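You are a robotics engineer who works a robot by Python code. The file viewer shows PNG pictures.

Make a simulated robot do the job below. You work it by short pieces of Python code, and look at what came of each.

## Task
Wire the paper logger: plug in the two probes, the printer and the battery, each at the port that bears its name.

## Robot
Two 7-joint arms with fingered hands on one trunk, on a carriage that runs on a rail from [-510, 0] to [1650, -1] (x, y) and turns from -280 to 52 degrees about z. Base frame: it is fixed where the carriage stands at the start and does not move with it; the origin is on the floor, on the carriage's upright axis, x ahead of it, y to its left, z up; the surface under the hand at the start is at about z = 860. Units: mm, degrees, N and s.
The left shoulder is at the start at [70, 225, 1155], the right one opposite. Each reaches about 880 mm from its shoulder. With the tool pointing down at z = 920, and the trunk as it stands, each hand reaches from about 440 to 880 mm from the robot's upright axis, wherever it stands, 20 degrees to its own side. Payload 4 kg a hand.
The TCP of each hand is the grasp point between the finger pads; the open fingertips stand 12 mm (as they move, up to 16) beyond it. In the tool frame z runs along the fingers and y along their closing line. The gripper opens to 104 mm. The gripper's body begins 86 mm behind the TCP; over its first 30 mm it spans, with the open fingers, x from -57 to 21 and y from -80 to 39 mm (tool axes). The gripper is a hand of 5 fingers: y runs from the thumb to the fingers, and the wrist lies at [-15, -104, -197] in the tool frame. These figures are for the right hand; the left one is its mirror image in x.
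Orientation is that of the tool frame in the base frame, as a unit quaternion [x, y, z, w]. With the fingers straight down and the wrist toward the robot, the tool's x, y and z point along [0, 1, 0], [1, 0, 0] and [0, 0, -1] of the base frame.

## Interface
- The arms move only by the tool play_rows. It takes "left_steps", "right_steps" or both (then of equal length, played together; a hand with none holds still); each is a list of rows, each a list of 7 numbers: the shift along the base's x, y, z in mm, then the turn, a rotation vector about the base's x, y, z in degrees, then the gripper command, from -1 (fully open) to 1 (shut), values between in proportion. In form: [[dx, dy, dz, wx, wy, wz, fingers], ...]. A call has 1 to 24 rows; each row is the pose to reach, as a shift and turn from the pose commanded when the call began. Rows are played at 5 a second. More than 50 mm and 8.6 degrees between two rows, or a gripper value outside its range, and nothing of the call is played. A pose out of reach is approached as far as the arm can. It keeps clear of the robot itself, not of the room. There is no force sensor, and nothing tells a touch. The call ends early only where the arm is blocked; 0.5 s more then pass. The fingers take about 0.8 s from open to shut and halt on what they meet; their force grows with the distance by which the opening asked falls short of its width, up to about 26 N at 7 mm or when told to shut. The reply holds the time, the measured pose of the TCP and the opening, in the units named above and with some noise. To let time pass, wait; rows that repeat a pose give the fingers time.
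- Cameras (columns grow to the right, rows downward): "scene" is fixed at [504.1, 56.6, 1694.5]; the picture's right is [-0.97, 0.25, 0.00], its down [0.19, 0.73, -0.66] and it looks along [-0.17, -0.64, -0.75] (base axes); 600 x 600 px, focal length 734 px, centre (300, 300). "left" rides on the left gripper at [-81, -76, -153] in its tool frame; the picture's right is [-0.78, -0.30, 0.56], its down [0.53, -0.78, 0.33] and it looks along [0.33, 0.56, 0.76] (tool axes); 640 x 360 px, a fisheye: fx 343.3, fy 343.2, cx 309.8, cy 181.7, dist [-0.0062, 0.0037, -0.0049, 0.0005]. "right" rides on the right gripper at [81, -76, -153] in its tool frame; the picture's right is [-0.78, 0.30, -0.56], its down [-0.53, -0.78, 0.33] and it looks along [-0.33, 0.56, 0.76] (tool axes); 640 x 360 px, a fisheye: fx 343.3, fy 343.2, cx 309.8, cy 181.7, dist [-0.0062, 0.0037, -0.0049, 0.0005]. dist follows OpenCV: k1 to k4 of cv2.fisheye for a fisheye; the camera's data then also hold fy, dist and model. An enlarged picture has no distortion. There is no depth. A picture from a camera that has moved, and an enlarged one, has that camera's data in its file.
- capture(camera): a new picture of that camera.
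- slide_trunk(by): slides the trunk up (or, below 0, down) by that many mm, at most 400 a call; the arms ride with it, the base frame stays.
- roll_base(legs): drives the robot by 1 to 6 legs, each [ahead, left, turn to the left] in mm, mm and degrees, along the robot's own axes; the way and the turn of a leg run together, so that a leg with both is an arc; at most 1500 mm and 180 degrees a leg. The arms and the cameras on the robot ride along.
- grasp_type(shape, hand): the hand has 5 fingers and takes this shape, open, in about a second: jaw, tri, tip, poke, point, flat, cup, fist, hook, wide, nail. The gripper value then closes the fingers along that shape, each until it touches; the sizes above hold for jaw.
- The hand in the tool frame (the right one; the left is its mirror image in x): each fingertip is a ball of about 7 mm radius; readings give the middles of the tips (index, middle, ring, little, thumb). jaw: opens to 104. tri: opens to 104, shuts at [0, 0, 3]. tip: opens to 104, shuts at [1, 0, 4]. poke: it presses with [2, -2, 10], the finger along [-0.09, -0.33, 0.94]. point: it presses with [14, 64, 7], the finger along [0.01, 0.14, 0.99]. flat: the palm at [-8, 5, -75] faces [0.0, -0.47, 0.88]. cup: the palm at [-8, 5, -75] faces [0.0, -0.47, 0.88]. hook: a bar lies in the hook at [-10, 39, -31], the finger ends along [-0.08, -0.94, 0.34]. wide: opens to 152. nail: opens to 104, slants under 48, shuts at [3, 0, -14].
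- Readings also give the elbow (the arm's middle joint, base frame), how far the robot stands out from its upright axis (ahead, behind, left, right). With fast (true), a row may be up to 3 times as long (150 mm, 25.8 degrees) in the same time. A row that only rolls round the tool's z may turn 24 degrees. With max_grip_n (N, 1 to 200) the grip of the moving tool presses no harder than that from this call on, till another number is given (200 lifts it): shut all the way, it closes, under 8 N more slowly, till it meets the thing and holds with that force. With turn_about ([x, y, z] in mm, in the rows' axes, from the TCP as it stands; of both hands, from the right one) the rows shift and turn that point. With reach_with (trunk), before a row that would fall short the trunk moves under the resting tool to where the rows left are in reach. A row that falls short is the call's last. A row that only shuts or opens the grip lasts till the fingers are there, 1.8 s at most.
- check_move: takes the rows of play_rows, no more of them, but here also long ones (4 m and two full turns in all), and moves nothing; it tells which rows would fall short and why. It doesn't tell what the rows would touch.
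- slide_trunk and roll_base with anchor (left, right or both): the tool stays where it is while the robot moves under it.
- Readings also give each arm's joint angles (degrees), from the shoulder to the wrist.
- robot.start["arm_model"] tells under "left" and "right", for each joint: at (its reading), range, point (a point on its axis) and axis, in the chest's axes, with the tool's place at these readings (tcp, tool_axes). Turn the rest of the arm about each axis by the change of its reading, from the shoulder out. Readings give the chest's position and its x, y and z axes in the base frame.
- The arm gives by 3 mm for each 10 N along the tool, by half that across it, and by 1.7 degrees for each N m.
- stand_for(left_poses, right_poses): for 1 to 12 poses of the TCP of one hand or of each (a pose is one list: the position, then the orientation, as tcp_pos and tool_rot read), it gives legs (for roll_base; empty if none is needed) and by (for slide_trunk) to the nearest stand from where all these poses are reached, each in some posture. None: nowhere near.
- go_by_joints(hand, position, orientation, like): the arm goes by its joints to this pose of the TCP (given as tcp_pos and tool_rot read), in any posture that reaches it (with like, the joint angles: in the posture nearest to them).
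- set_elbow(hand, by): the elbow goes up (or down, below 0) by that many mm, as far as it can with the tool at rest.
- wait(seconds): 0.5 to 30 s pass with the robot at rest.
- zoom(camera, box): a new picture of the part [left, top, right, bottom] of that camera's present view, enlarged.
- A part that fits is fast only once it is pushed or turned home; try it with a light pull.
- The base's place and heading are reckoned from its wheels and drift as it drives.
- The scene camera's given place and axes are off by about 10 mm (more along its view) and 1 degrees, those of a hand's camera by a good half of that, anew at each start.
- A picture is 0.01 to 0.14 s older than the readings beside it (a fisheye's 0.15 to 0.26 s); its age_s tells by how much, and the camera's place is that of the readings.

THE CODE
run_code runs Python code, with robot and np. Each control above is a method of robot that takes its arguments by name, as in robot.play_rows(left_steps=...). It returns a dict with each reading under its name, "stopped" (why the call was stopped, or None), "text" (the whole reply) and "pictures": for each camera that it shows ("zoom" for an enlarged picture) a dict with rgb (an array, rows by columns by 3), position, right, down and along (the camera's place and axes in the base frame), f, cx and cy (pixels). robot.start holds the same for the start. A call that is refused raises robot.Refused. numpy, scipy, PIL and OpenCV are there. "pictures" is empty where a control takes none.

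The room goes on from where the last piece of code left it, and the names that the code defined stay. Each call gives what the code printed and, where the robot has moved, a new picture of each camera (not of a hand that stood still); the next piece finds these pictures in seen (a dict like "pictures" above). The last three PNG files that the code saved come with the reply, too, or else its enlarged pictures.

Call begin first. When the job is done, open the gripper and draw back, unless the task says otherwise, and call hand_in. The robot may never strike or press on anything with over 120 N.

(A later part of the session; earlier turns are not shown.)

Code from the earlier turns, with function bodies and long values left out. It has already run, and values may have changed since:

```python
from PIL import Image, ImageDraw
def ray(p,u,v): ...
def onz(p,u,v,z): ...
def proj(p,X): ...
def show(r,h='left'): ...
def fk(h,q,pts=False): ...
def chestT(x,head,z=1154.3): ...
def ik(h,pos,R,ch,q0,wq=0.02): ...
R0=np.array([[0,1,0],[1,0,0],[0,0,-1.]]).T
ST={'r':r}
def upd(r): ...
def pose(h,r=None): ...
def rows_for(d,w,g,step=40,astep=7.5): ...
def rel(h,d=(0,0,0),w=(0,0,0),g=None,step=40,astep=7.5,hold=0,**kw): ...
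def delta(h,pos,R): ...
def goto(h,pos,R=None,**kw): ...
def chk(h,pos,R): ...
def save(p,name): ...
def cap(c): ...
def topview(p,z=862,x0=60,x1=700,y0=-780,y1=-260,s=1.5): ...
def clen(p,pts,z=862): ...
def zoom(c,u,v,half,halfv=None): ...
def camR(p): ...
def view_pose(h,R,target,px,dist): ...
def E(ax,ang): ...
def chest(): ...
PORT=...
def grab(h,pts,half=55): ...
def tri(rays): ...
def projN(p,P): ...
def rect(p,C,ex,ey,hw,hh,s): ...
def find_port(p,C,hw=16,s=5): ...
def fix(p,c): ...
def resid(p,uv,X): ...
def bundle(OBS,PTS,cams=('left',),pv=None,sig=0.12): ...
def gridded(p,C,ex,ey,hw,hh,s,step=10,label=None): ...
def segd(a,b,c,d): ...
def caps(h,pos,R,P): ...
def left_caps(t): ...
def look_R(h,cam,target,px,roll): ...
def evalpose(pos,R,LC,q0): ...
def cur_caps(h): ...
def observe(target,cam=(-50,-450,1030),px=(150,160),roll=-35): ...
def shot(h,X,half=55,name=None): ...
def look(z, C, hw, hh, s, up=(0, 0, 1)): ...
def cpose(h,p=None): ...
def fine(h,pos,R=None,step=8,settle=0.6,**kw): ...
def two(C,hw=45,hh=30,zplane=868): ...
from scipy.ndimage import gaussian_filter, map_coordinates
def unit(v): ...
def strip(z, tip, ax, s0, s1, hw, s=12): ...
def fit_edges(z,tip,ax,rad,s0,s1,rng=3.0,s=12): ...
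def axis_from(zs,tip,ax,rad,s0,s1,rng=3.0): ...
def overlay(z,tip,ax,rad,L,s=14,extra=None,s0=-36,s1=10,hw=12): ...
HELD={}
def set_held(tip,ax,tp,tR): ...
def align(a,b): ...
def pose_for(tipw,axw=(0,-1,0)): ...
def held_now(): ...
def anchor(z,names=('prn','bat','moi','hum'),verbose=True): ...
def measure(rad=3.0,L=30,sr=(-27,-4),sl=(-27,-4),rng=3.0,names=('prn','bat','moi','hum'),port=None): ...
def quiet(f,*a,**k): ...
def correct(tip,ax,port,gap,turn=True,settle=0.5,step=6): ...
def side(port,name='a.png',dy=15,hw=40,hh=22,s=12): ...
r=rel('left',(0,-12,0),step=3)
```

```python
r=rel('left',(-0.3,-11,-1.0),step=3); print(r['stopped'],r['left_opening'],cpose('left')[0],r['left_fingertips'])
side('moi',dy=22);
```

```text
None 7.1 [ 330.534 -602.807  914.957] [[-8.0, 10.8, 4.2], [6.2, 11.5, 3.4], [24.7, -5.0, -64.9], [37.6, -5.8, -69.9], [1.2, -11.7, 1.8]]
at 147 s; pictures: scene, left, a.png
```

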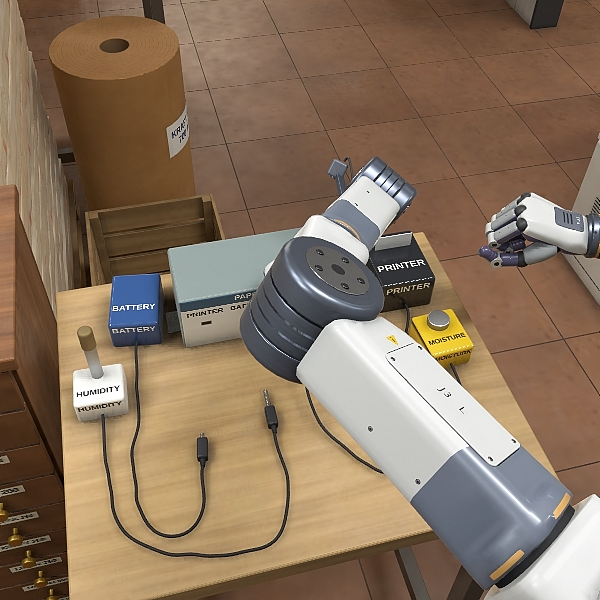

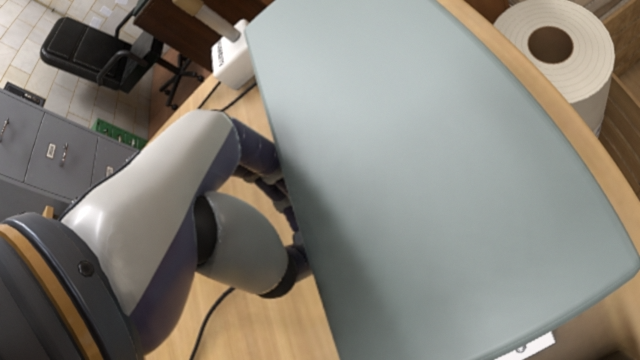

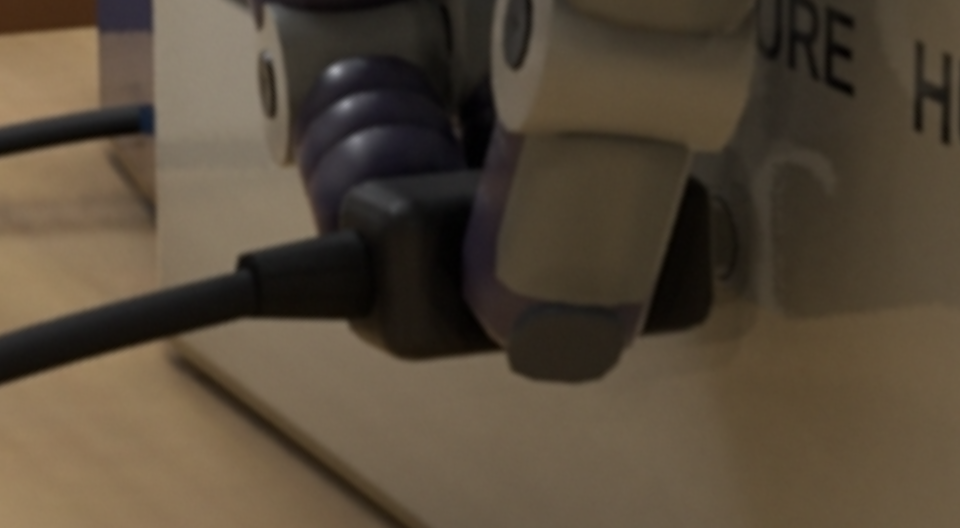

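```python
r=rel('left',(0,-4,0),step=2); print(r['stopped'],r['left_opening'],cpose('left')[0],r['left_fingertips'])
side('moi',dy=22);
C=PORT['moi']+[0,20,40]; Image.fromarray(look(shot('right',C,60),C,60,60,6)).save('b.png')
```

```text
None 7.1 [ 330.747 -602.907  915.506] [[-9.0, 10.5, 4.3], [7.8, 11.1, 3.1], [24.7, -5.0, -64.9], [37.6, -5.8, -69.9], [2.4, -12.4, 2.6]]
at 148 s; pictures: scene, a.png, b.png
```

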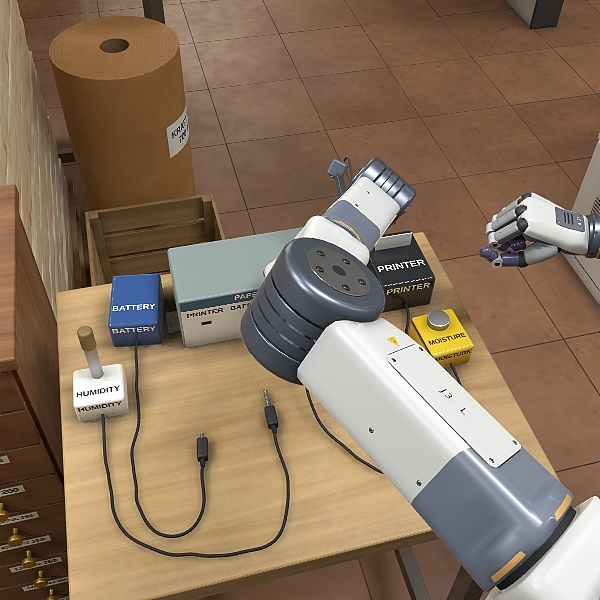

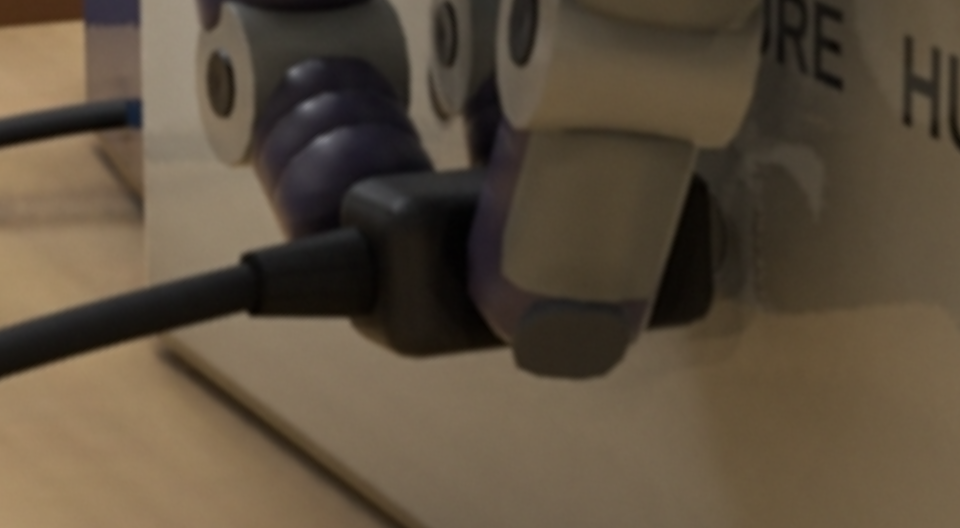

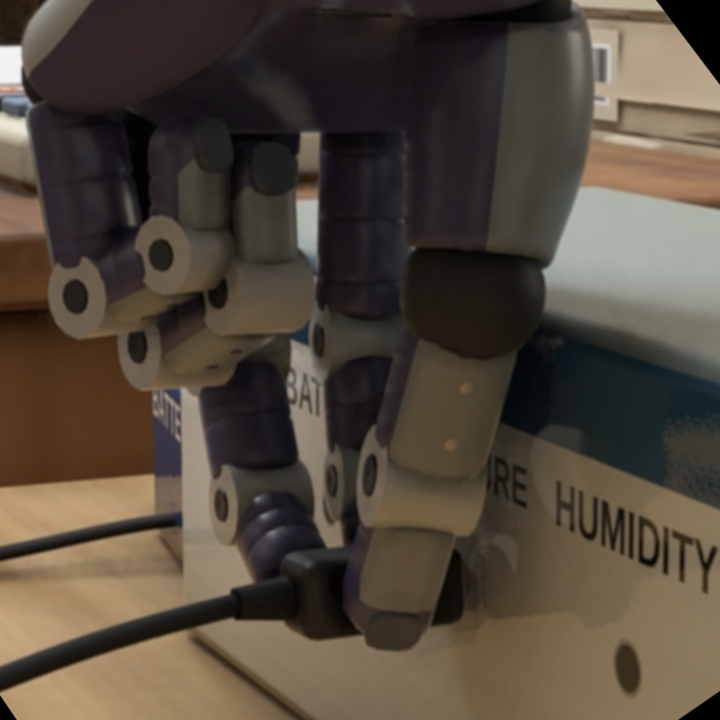

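```python
r=rel('left',(0,5,0),step=3); print(cpose('left')[0])
r=rel('left',g=0.55,hold=1); print(cpose('left')[0])
r=rel('left',(0,8,0),step=4); r=rel('left',(0,15,30),step=10); upd(robot.wait(seconds=0.5)); print(cpose('left')[0])
def seat(port,name='a.png',xoff=-6.5,names=None):
    C=PORT[port]+np.array([0,10,0]); zr=anchor(shot('right',C,54),names or [n for n in PORT if n!=port])
    a=gridded(zr,PORT[port]+np.array([xoff,15,0]),(0,-1,0),(0,0,-1),28,15,16,step=5)
    Image.fromarray(np.vstack([a,look(zr,C,28,15,16)])).save(name); return zr
seat('moi');
```

```text
[ 331.936 -602.755  913.885]
[ 327.728 -602.693  915.05 ]
[ 328.685 -583.434  945.944]
anchor [('prn', [0.71, 0.17]), ('hum', [1.29, -0.26])] after 0.16
at 153 s; pictures: scene, right, left, a.png
```

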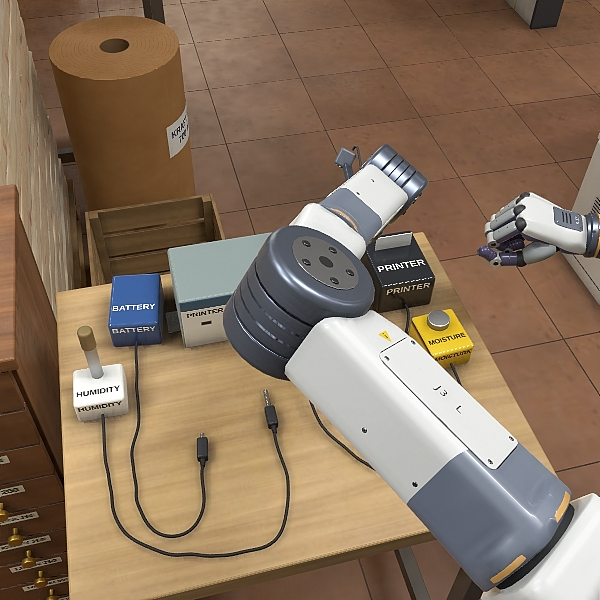

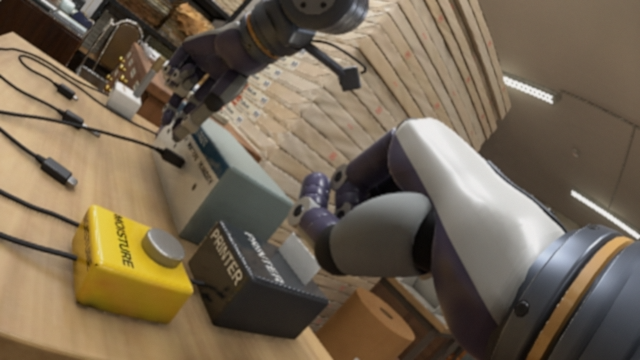

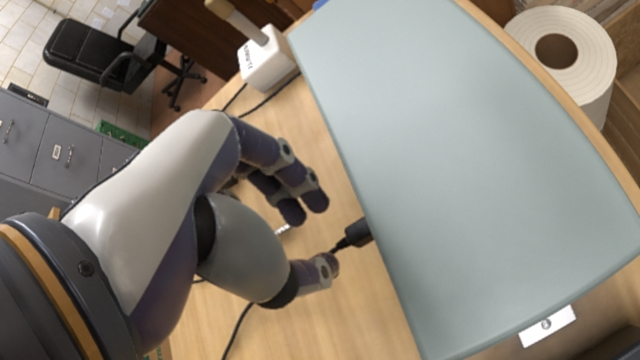

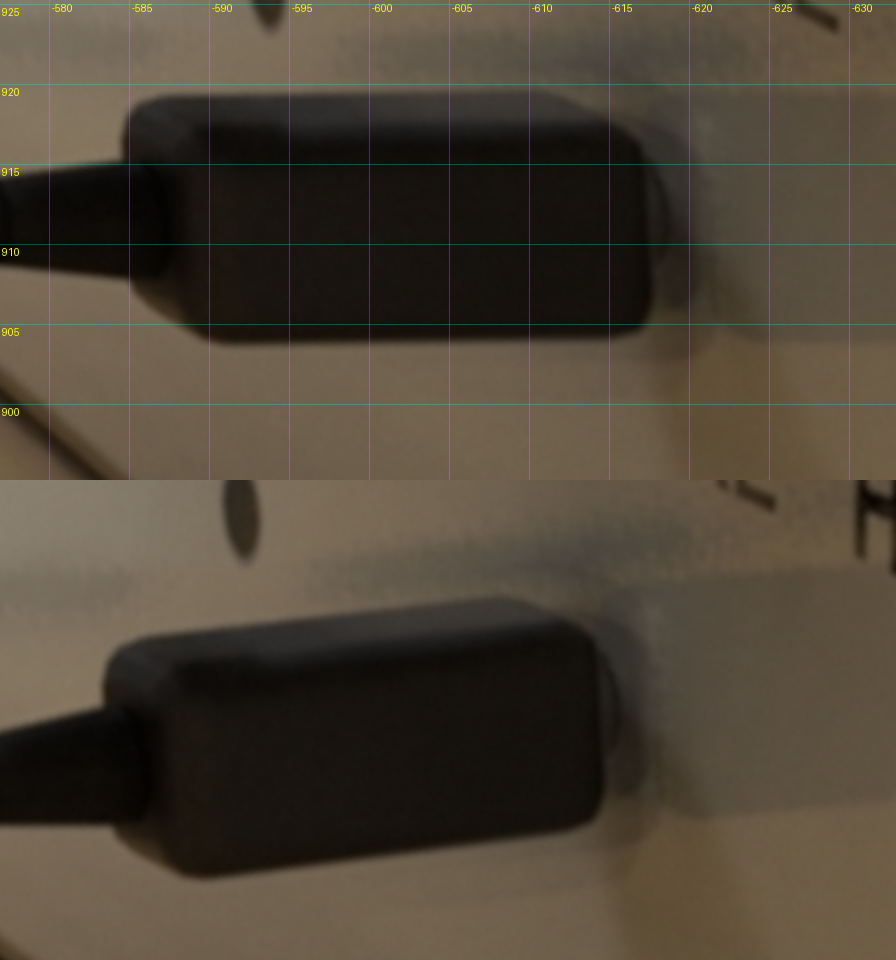

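```python
def shape_to(sh,g):
    r=upd(robot.grasp_type(shape=sh,hand='left')); r=rel('left',g=g,hold=1); print(sh,r['left_opening'],r['left_fingertips'])
fine('left',np.array([330.2,-565,975]),R0,step=15,settle=0)
shape_to('tip',0.5)
fine('left',np.array([330.2,-597.5,935]),R0,step=12,settle=0.5)
fine('left',np.array([330.2,-597.5,914.0]),R0,step=7,settle=0.5)
print(ST['r']['left_fingertips'])
side('moi',dy=22);
```

```text
at [ 329.562 -562.581  974.061] err [-0.638  2.419 -0.939] [ 0.278 -0.087 -0.203] open 24.3
tip 21.3 [[-0.4, 18.8, 4.1], [8.3, -3.9, -47.0], [25.1, -7.3, -55.5], [36.1, -8.6, -61.9], [-0.5, -19.1, 2.7]]
at [ 330.005 -596.889  933.94 ] err [-0.195  0.611 -1.06 ] [-0.097 -0.021 -0.217] open 22.5
at [ 330.704 -598.044  914.54 ] err [ 0.504 -0.544  0.54 ] [-0.081 -0.08   0.387] open 22.5
[[0.4, 19.9, 4.4], [8.3, -3.9, -47.0], [25.1, -7.3, -55.5], [36.1, -8.6, -61.9], [0.0, -19.8, 3.2]]
at 161 s; pictures: scene, left, a.png
```

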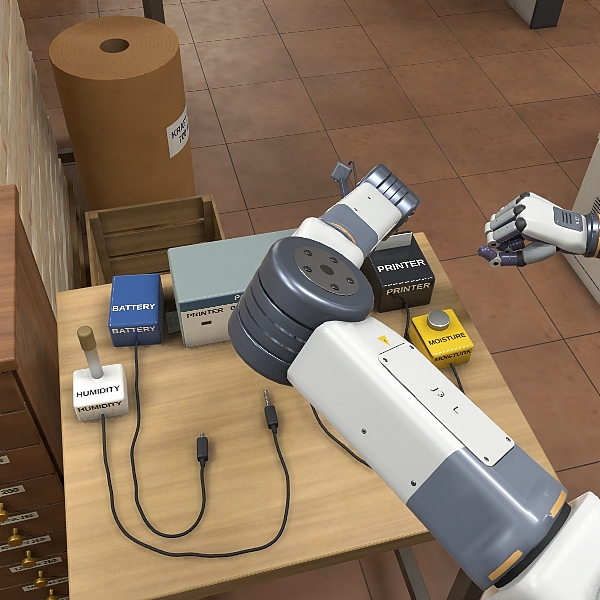

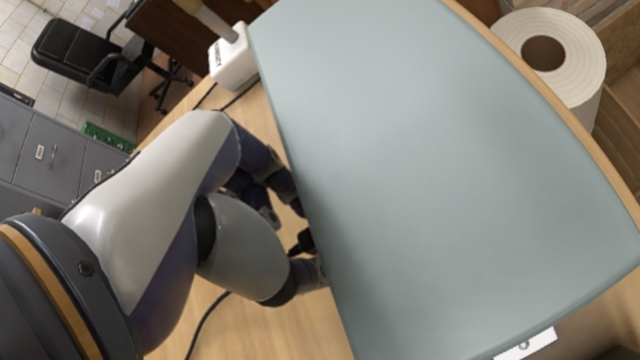

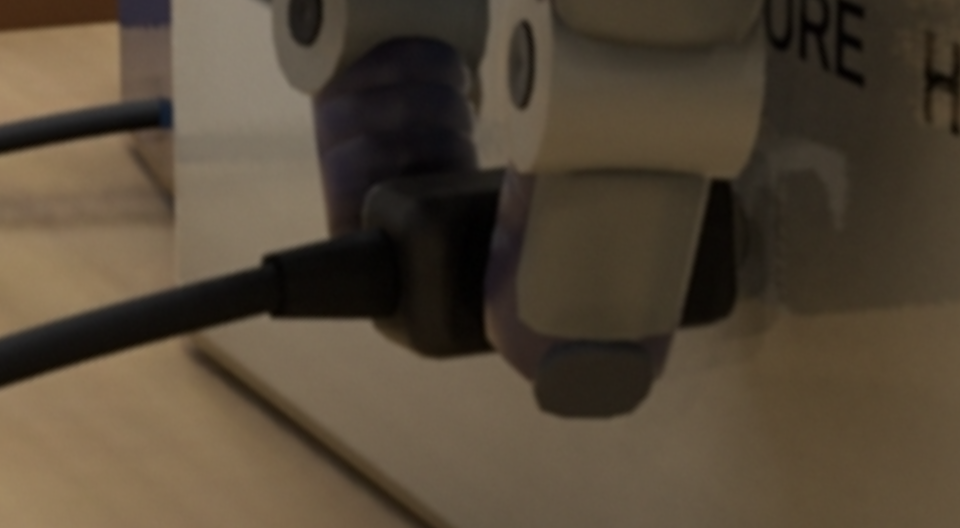

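```python
def sideA(port,dy=12,hw=26,hh=13,s=12):
    C=PORT[port]+np.array([0,dy,0]); z=quiet(anchor,shot('right',C,54),[n for n in PORT if n!=port])
    return look(z,C,hw,hh,s)
ims=[]
r=rel('left',g=1,hold=2); print(r['left_opening'],cpose('left')[0],r['left_fingertips']); ims.append(sideA('moi'))
for i in range(3):
    r=rel('left',(0,-3,0),step=3,hold=1); print(r['stopped'],r['left_opening'],cpose('left')[0],r['left_fingertips'][0],r['left_fingertips'][4]); ims.append(sideA('moi'))
Image.fromarray(np.vstack([np.hstack(ims[:2]),np.hstack(ims[2:])])).save('a.png')
```

```text
5.7 [ 330.995 -598.898  915.31 ] [[-1.1, 9.9, 4.3], [9.0, -2.5, -55.3], [24.9, -7.6, -63.1], [36.2, -7.0, -68.9], [0.2, -11.6, 3.1]]
None 5.7 [ 329.188 -599.677  914.281] [-1.1, 9.9, 4.3] [0.6, -12.3, 2.9]
None 5.6 [ 330.782 -601.161  915.083] [-1.1, 9.9, 4.3] [1.8, -12.5, 3.4]
None 5.5 [ 328.75  -603.908  913.746] [-0.8, 10.7, 3.0] [3.4, -10.9, 3.2]
at 164 s; pictures: scene, left, a.png
```

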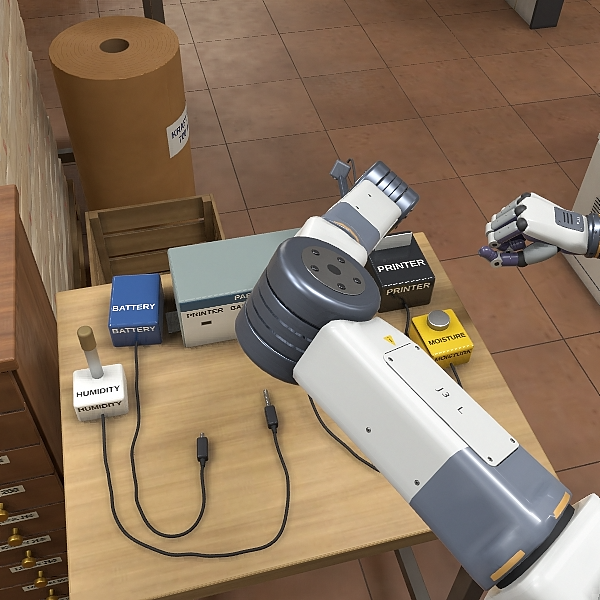

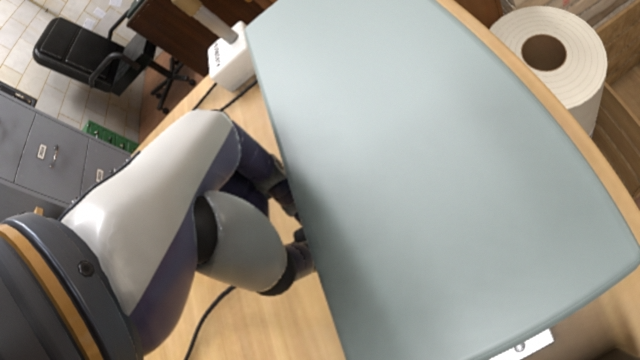

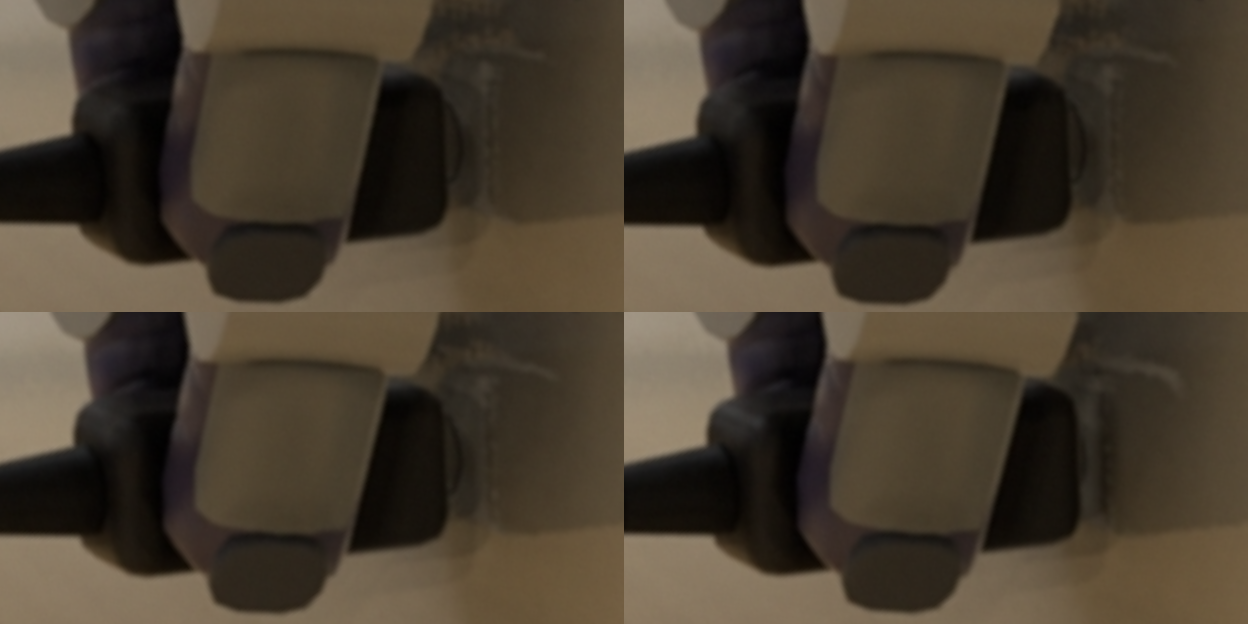

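```python
ims=[ims[-1]]
for i in range(2):
    r=rel('left',(0,-2.5,0),step=3,hold=1); print(r['stopped'],r['left_opening'],cpose('left')[0],r['left_fingertips'][0],r['left_fingertips'][4]); ims.append(sideA('moi'))
ims.append(ims[0]*0)
Image.fromarray(np.vstack([np.hstack(ims[:2]),np.hstack(ims[2:])])).save('a.png')
```

```text
None 5.3 [ 330.603 -604.781  914.298] [-0.8, 10.7, 3.0] [3.4, -10.9, 3.2]
None 5.2 [ 330.438 -607.173  914.27 ] [-0.8, 10.7, 3.0] [6.2, -11.7, 2.4]
at 166 s; pictures: scene, left, a.png
```

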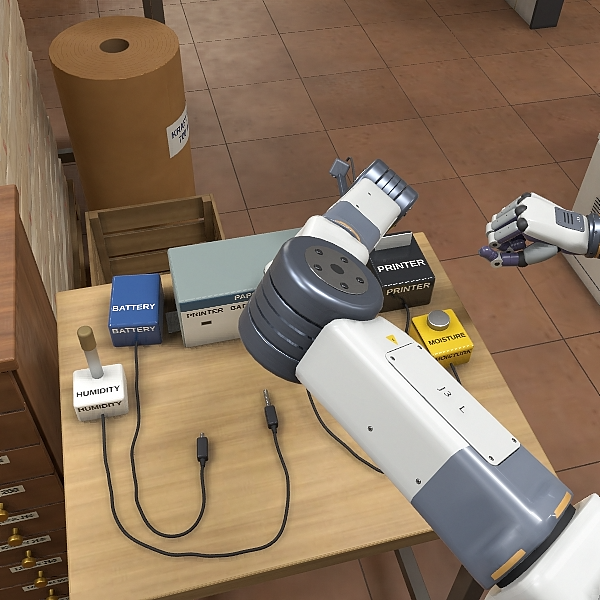

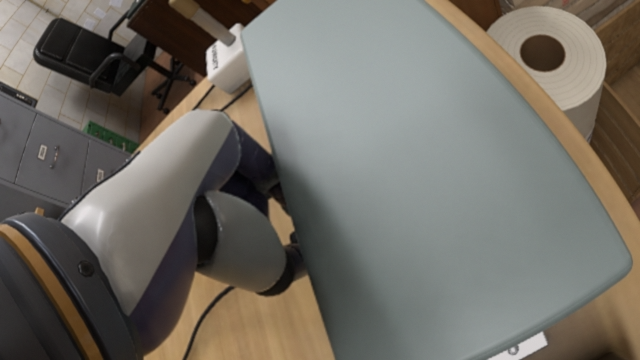

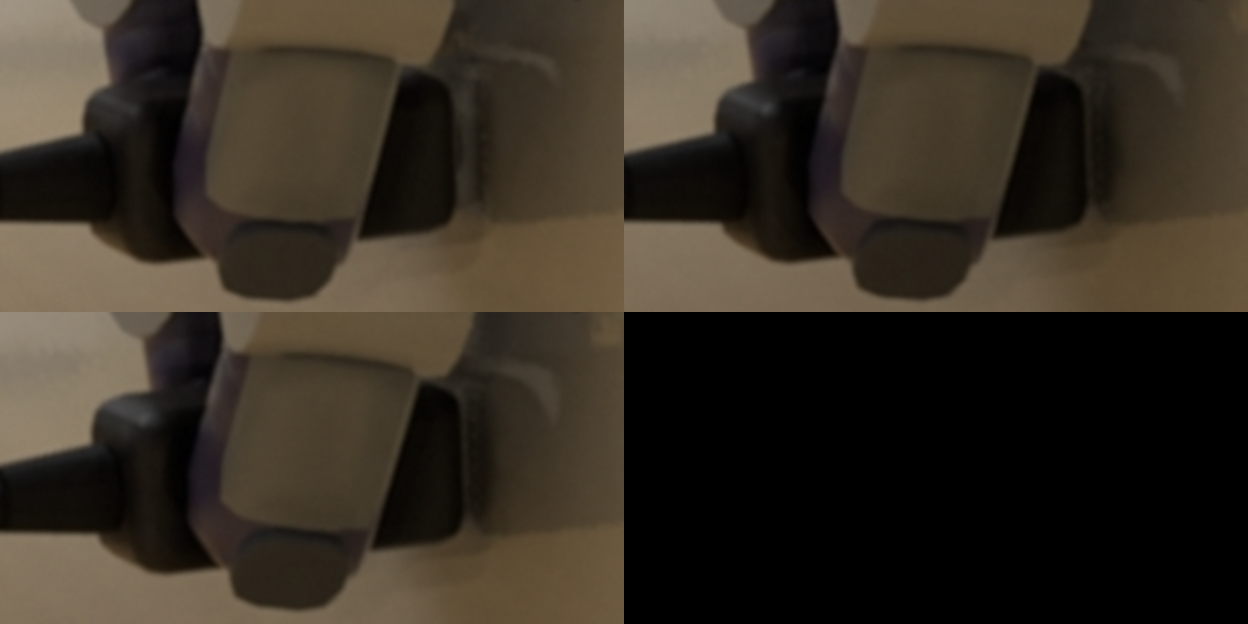

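```python
r=rel('left',(0,5,0),step=3); print(cpose('left')[0],r['left_fingertips'][0],r['left_fingertips'][4])
r=rel('left',g=1,hold=2,max_grip_n=2.5); print(r['left_opening'],cpose('left')[0]); ims=[sideA('moi')]
r=rel('left',(0,5,0),step=2); print(r['left_opening'],cpose('left')[0]); ims.append(sideA('moi'))
r=rel('left',g=0.5,hold=1); r=rel('left',(0,5,10),step=5,max_grip_n=200); r=rel('left',(0,25,45),step=12); upd(robot.wait(seconds=0.5))
Image.fromarray(np.hstack(ims)).save('b.png')
seat('moi');
```

```text
[ 330.199 -604.335  914.265] [-0.8, 10.7, 3.0] [5.3, -11.0, 3.3]
5.9 [ 330.526 -606.047  914.243]
7.9 [ 331.745 -605.664  914.823]
anchor [('prn', [-0.32, 0.32]), ('bat', [-0.12, 0.07]), ('hum', [0.32, -0.4])] after 0.15
at 173 s; pictures: scene, left, b.png, a.png
```

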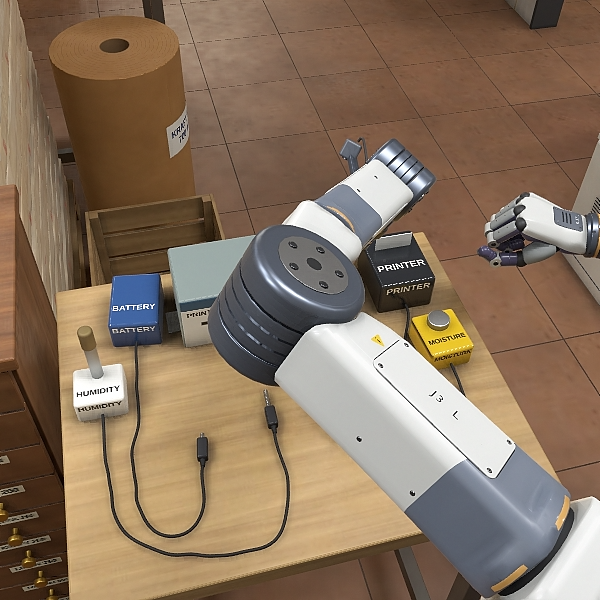

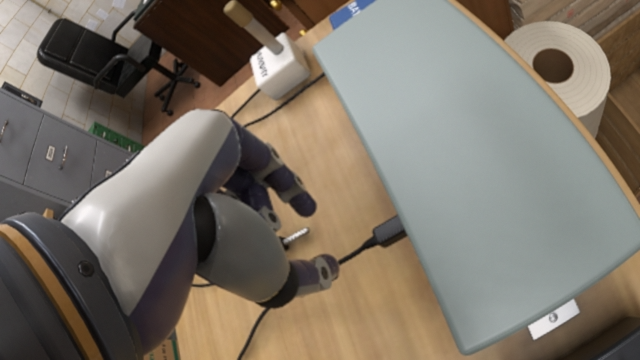

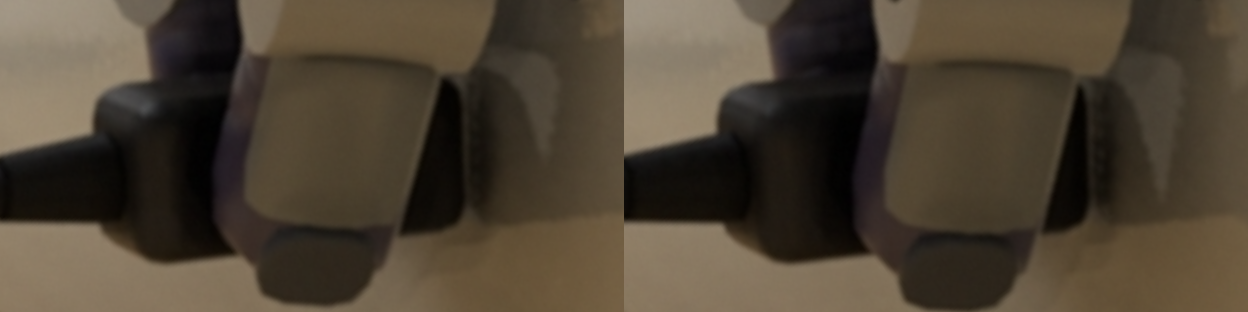

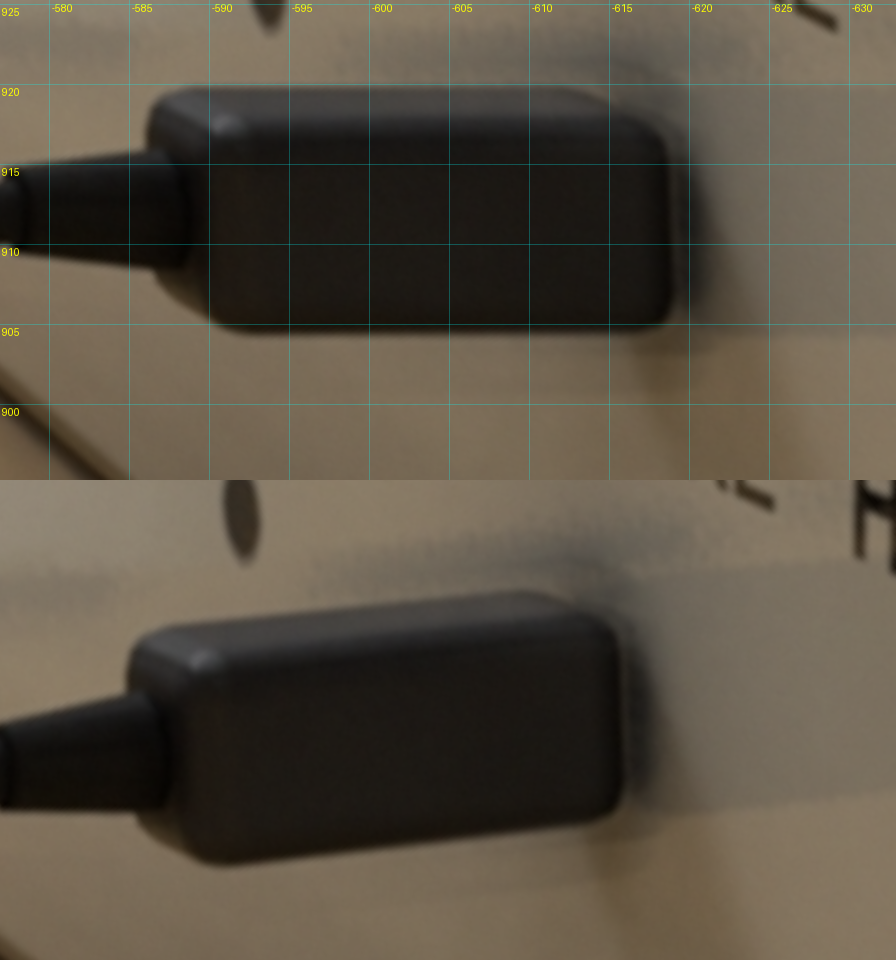

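```python
fine('left',np.array([370,-470,1000]),R0,step=20,settle=0)
shape_to('tri',0.5)
Rh=E('z',-1.5)@R0
fine('left',np.array([391.3,-474,910]),Rh,step=15,settle=0)
observe((391,-480,890),cam=(-60,-470,1010)); upd(robot.wait(seconds=0.7))
zr,zl=two(np.array([391,-486,868.]))
```

```text
at [ 369.568 -469.212 1001.553] err [-0.432  0.788  1.553] [-0.17  -0.109 -0.239] open 26.7
tri 24.0 [[-8.0, 20.4, 3.4], [8.9, 20.5, 3.8], [25.5, -7.1, -56.0], [36.4, -7.8, -62.2], [0.0, -19.1, 3.2]]
at [ 393.014 -472.435  910.271] err [1.714 1.565 0.271] [0.422 0.42  0.231] open 24.8
obs [  98. -568.  978.] err 0 mg 54 left 150 table 87 trunk 319
at 182 s; pictures: scene, right, left, a.png, b.png
```

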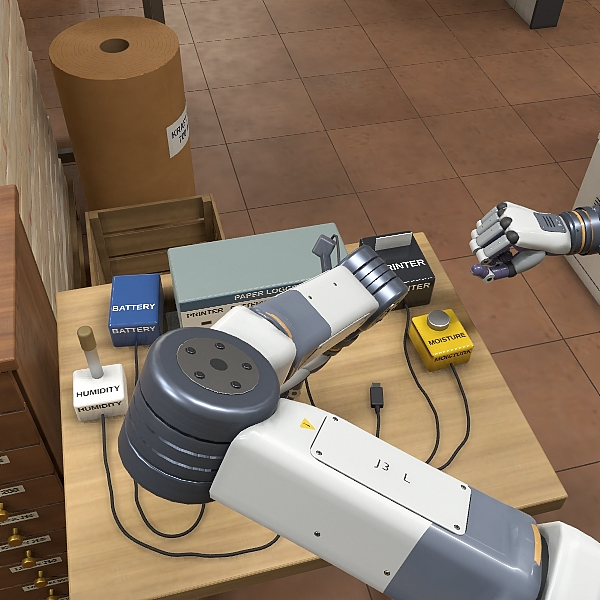

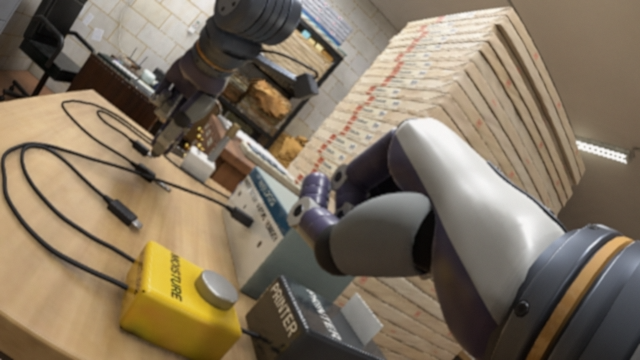

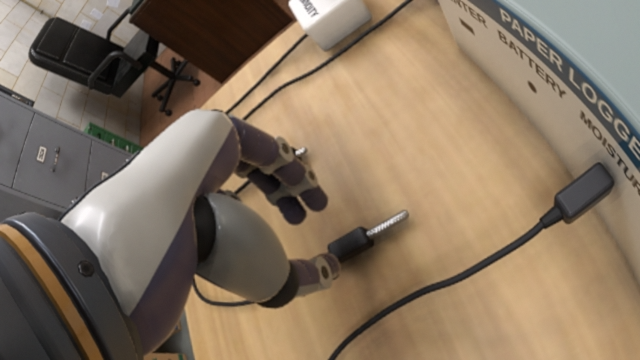

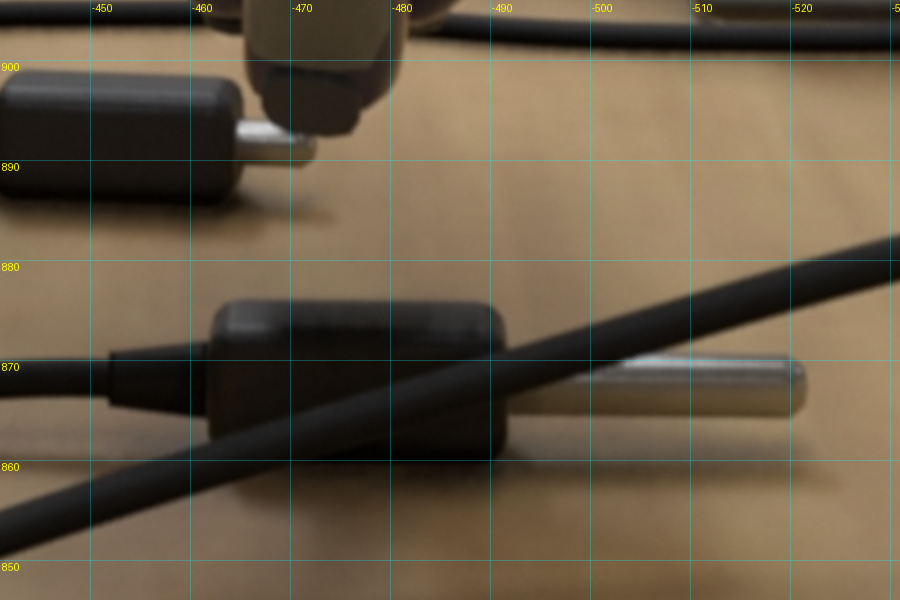

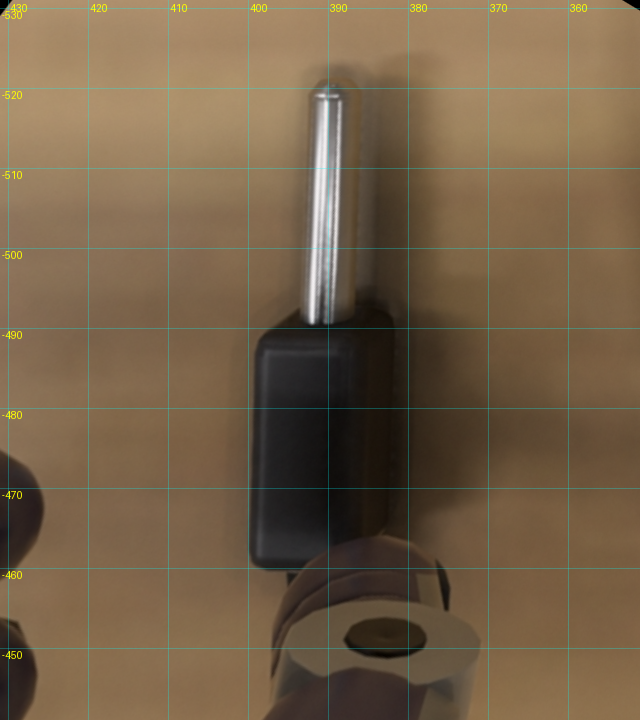

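```python
gh=np.array([390.9,-475.0,873.8])
fine('left',gh+[0,0,12],Rh,step=8,settle=0.5)
fine('left',gh,Rh,step=4,settle=0.5)
zr,zl=two(np.array([391,-486,868.]))
```

```text
at [ 390.415 -475.277  887.409] err [-0.485 -0.277  1.609] [-0.332 -0.013 -0.242] open 24.8
at [ 390.201 -475.05   873.45 ] err [-0.699 -0.05  -0.35 ] [ 0.208 -0.009  0.195] open 24.8
at 185 s; pictures: scene, left, a.png, b.png
```

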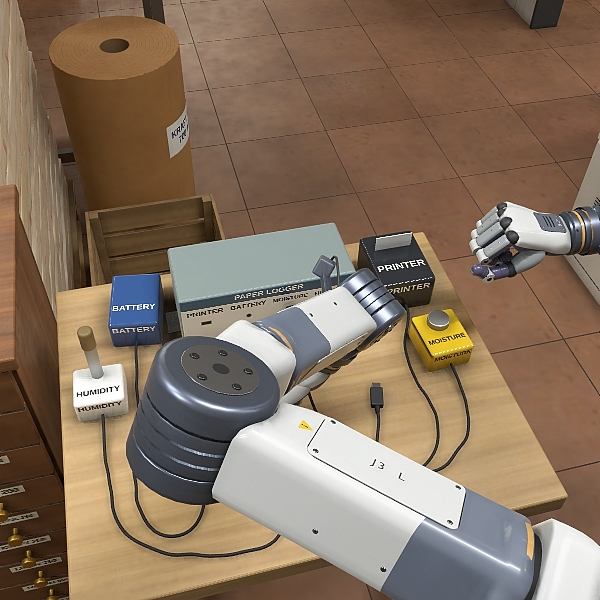

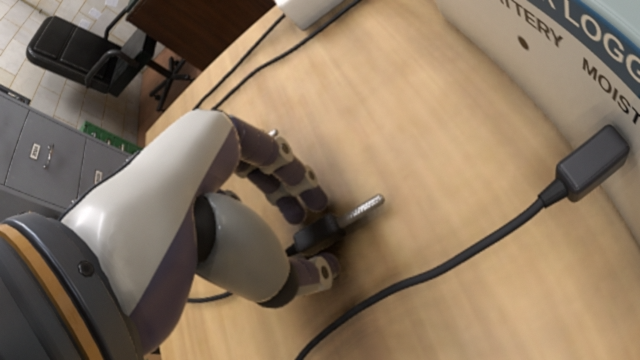

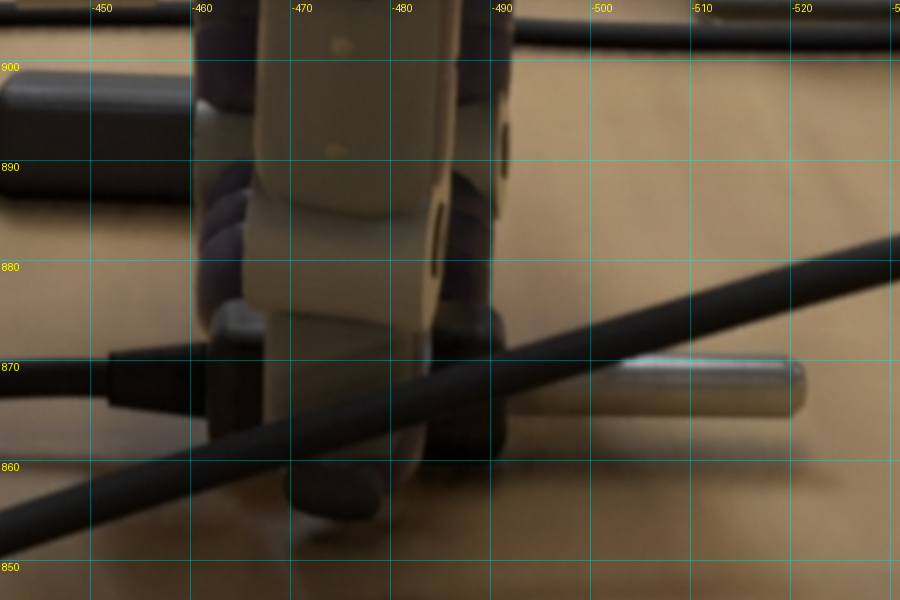

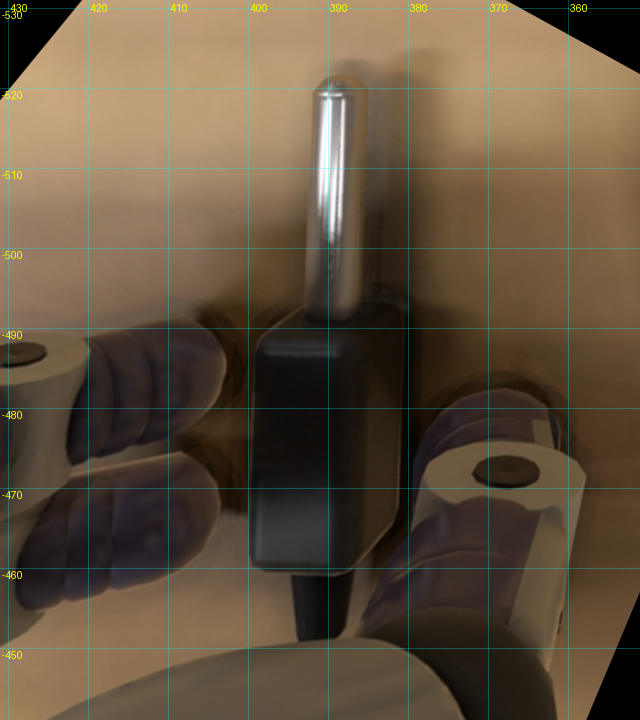

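```python
r=rel('left',(0,0,0.3),g=0.83,hold=3); print(r['left_opening'],r['left_fingertips'])
r=rel('left',(0,0,18),step=6); r=rel('left',(0,0,50),step=12); print(r['left_opening'])
r=rel('left',(-118,-30,0),step=14); print(r['left_opening'])
HELD['tip']=np.array([-46.5,-0.5,5]); HELD['ax']=unit([-1,0,0])
observe(PORT['hum']+[0,15,0],cam=(-85,-455,1020),px=(170,160))
p,R=pose_for(PORT['hum']+[0,25,0]); fine('left',p,R,step=10,settle=0.5)
zr,zl,tip,ax=measure(sl=(-28,-5),names=('prn','bat','hum'),port='hum',rng=4)
```

```text
11.2 [[-9.5, 11.6, 4.1], [8.1, 12.1, 3.0], [24.7, -5.3, -64.3], [36.2, -6.8, -69.5], [0.3, -13.0, 2.1]]
10.9
11.3
obs [  31. -598.  979.] err 0 mg 42 left 115 table 97 trunk 308
at [ 271.779 -548.792  913.981] err [ 1.079 -0.392 -1.319] [-0.185 -0.071  0.107] open 10.4
pred [ 271.372 -595.308  909.13 ] [ 0.002 -1.     0.003] tcp [ 271.779 -548.792  913.981]
anchor [('bat', [0.42, -0.69]), ('hum', [0.72, -0.87])] after 0.11
meas [ 266.324 -594.706  909.163] [-0.131 -0.991  0.034]
in tool [-45.888  -5.547   4.959] [-0.991 -0.132 -0.031]
axis meets face off port by [-7.198  0.    -0.266] gap 25.19440869299126
at 195 s; pictures: scene, right, left, a.png
```

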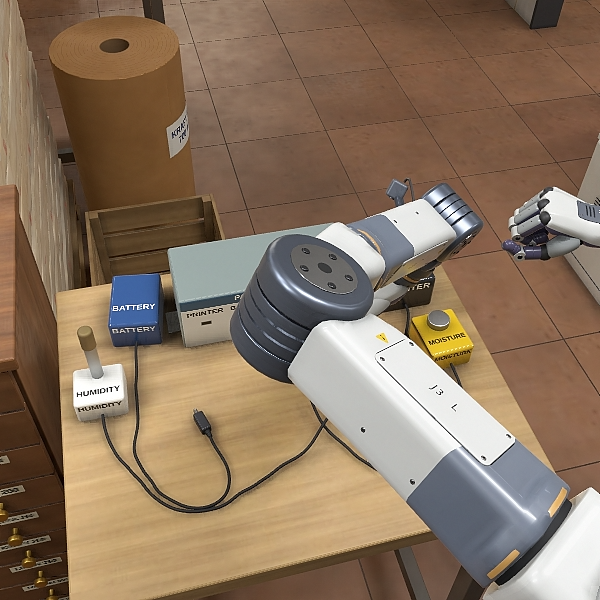

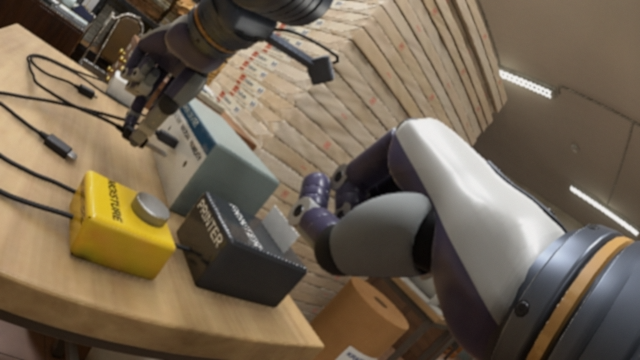

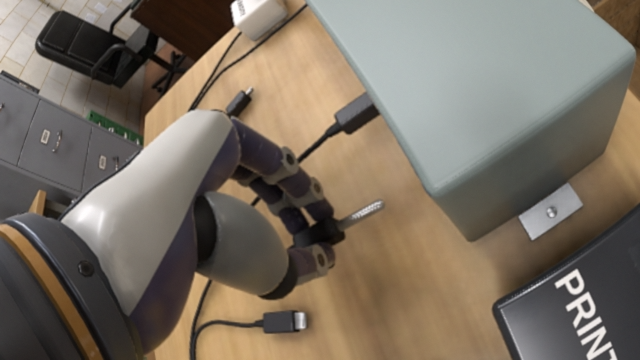

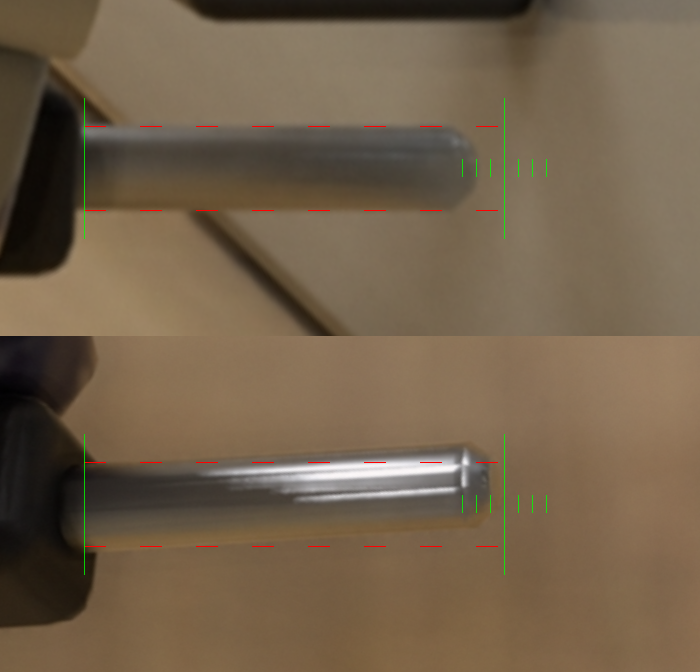

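```python
def fit_edges(z,tip,ax,rad,s0,s1,rng=3.0,s=12,slope=0.12):
    im,n=strip(z,tip,ax,s0,s1,rad+rng+2,s); f=gaussian_filter(im.astype(float),(1.0,4,0))
    g=np.sqrt((np.gradient(f,axis=0)**2).sum(-1)); g=np.tanh(g/3.0)+0.15*np.tanh(g/12); H,W=g.shape; cols=np.arange(0,W,3); t=(cols+.5)/W
    best=(-9,0,0); dm=max(0.5,slope*(s1-s0))
    for a in np.arange(-rng,rng+.01,0.1):
        bs=np.arange(max(-rng,a-dm),min(rng,a+dm)+.01,0.1)
        off=a+(bs[:,None]-a)*t[None]; cc=np.broadcast_to(cols,off.shape)
        S=lambda d: map_coordinates(g,[(off+d)*s+H/2-.5,cc],order=1).mean(1)
        sc=sum(S(sg*rad)-0.5*(S(sg*(rad+0.55))+S(sg*(rad+1.1))) for sg in(-1,1)); i=sc.argmax()
        if sc[i]>best[0]: best=(sc[i],a,bs[i])
    return tip+ax*s0+n*best[1],tip+ax*s1+n*best[2]
HELD['tip']=HELD['tip']-HELD['ax']*1.2
zr,zl,tip,ax=measure(sl=(-28,-4),names=('prn','bat','hum'),port='hum',rng=3)
```

```text
pred [ 266.481 -593.517  909.122] [-0.131 -0.991  0.034] tcp [ 271.779 -548.792  913.981]
anchor [('bat', [0.26, -0.74]), ('hum', [0.56, -0.99])] after 0.13
meas [ 268.258 -593.609  908.607] [-0.058 -0.998  0.013]
in tool [-44.793  -3.612   5.513] [-0.998 -0.06  -0.01 ]
axis meets face off port by [-3.475  0.    -1.345] gap 26.291216087452426
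at 195 s; pictures: a.png
```

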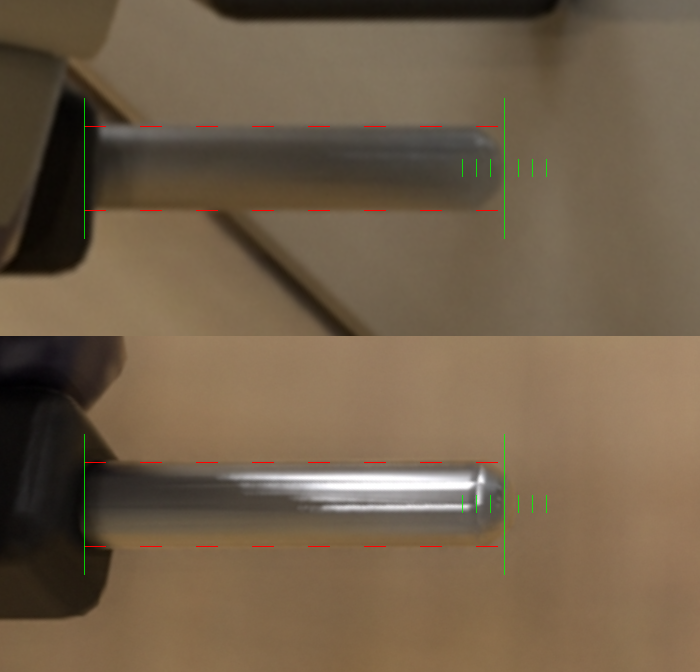

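```python
correct(tip,ax,'hum',7)
zr,zl,tip,ax=measure(sl=(-28,-12),names=('prn','bat','hum'),port='hum')
correct(tip,ax,'hum',4,turn=False)
zr,zl,tip,ax=measure(sl=(-28,-15),names=('prn','bat','hum'),port='hum')
```

```text
moved [ -0.669 -19.237   2.285] open 10.8 t 197.0
pred [ 270.651 -613.123  910.964] [-0.003 -1.    -0.008] tcp [ 271.699 -568.302  917.269]
anchor [('hum', [0.78, -0.78])] after 0.01
meas [ 270.883 -613.111  911.166] [ 0.003 -1.     0.028]
in tool [-44.79   -3.379   5.312] [-0.998 -0.053 -0.045]
axis meets face off port by [0.707 0.    1.054] gap 6.789072154617315
moved [-0.683 -2.789 -0.866] open 10.3 t 198.2
pred [ 268.294 -617.189  909.849] [ 0.003 -1.     0.029] tcp [ 269.137 -572.371  915.881]
anchor [('prn', [0.32, -0.47]), ('hum', [0.7, -0.73])] after 0.1
meas [ 267.612 -617.187  910.145] [-0.004 -1.     0.011]
in tool [-44.745  -4.059   5.015] [-0.998 -0.06  -0.027]
axis meets face off port by [-2.598  0.    -0.125] gap 2.713210699039223
at 198 s; pictures: scene, left, a.png
```

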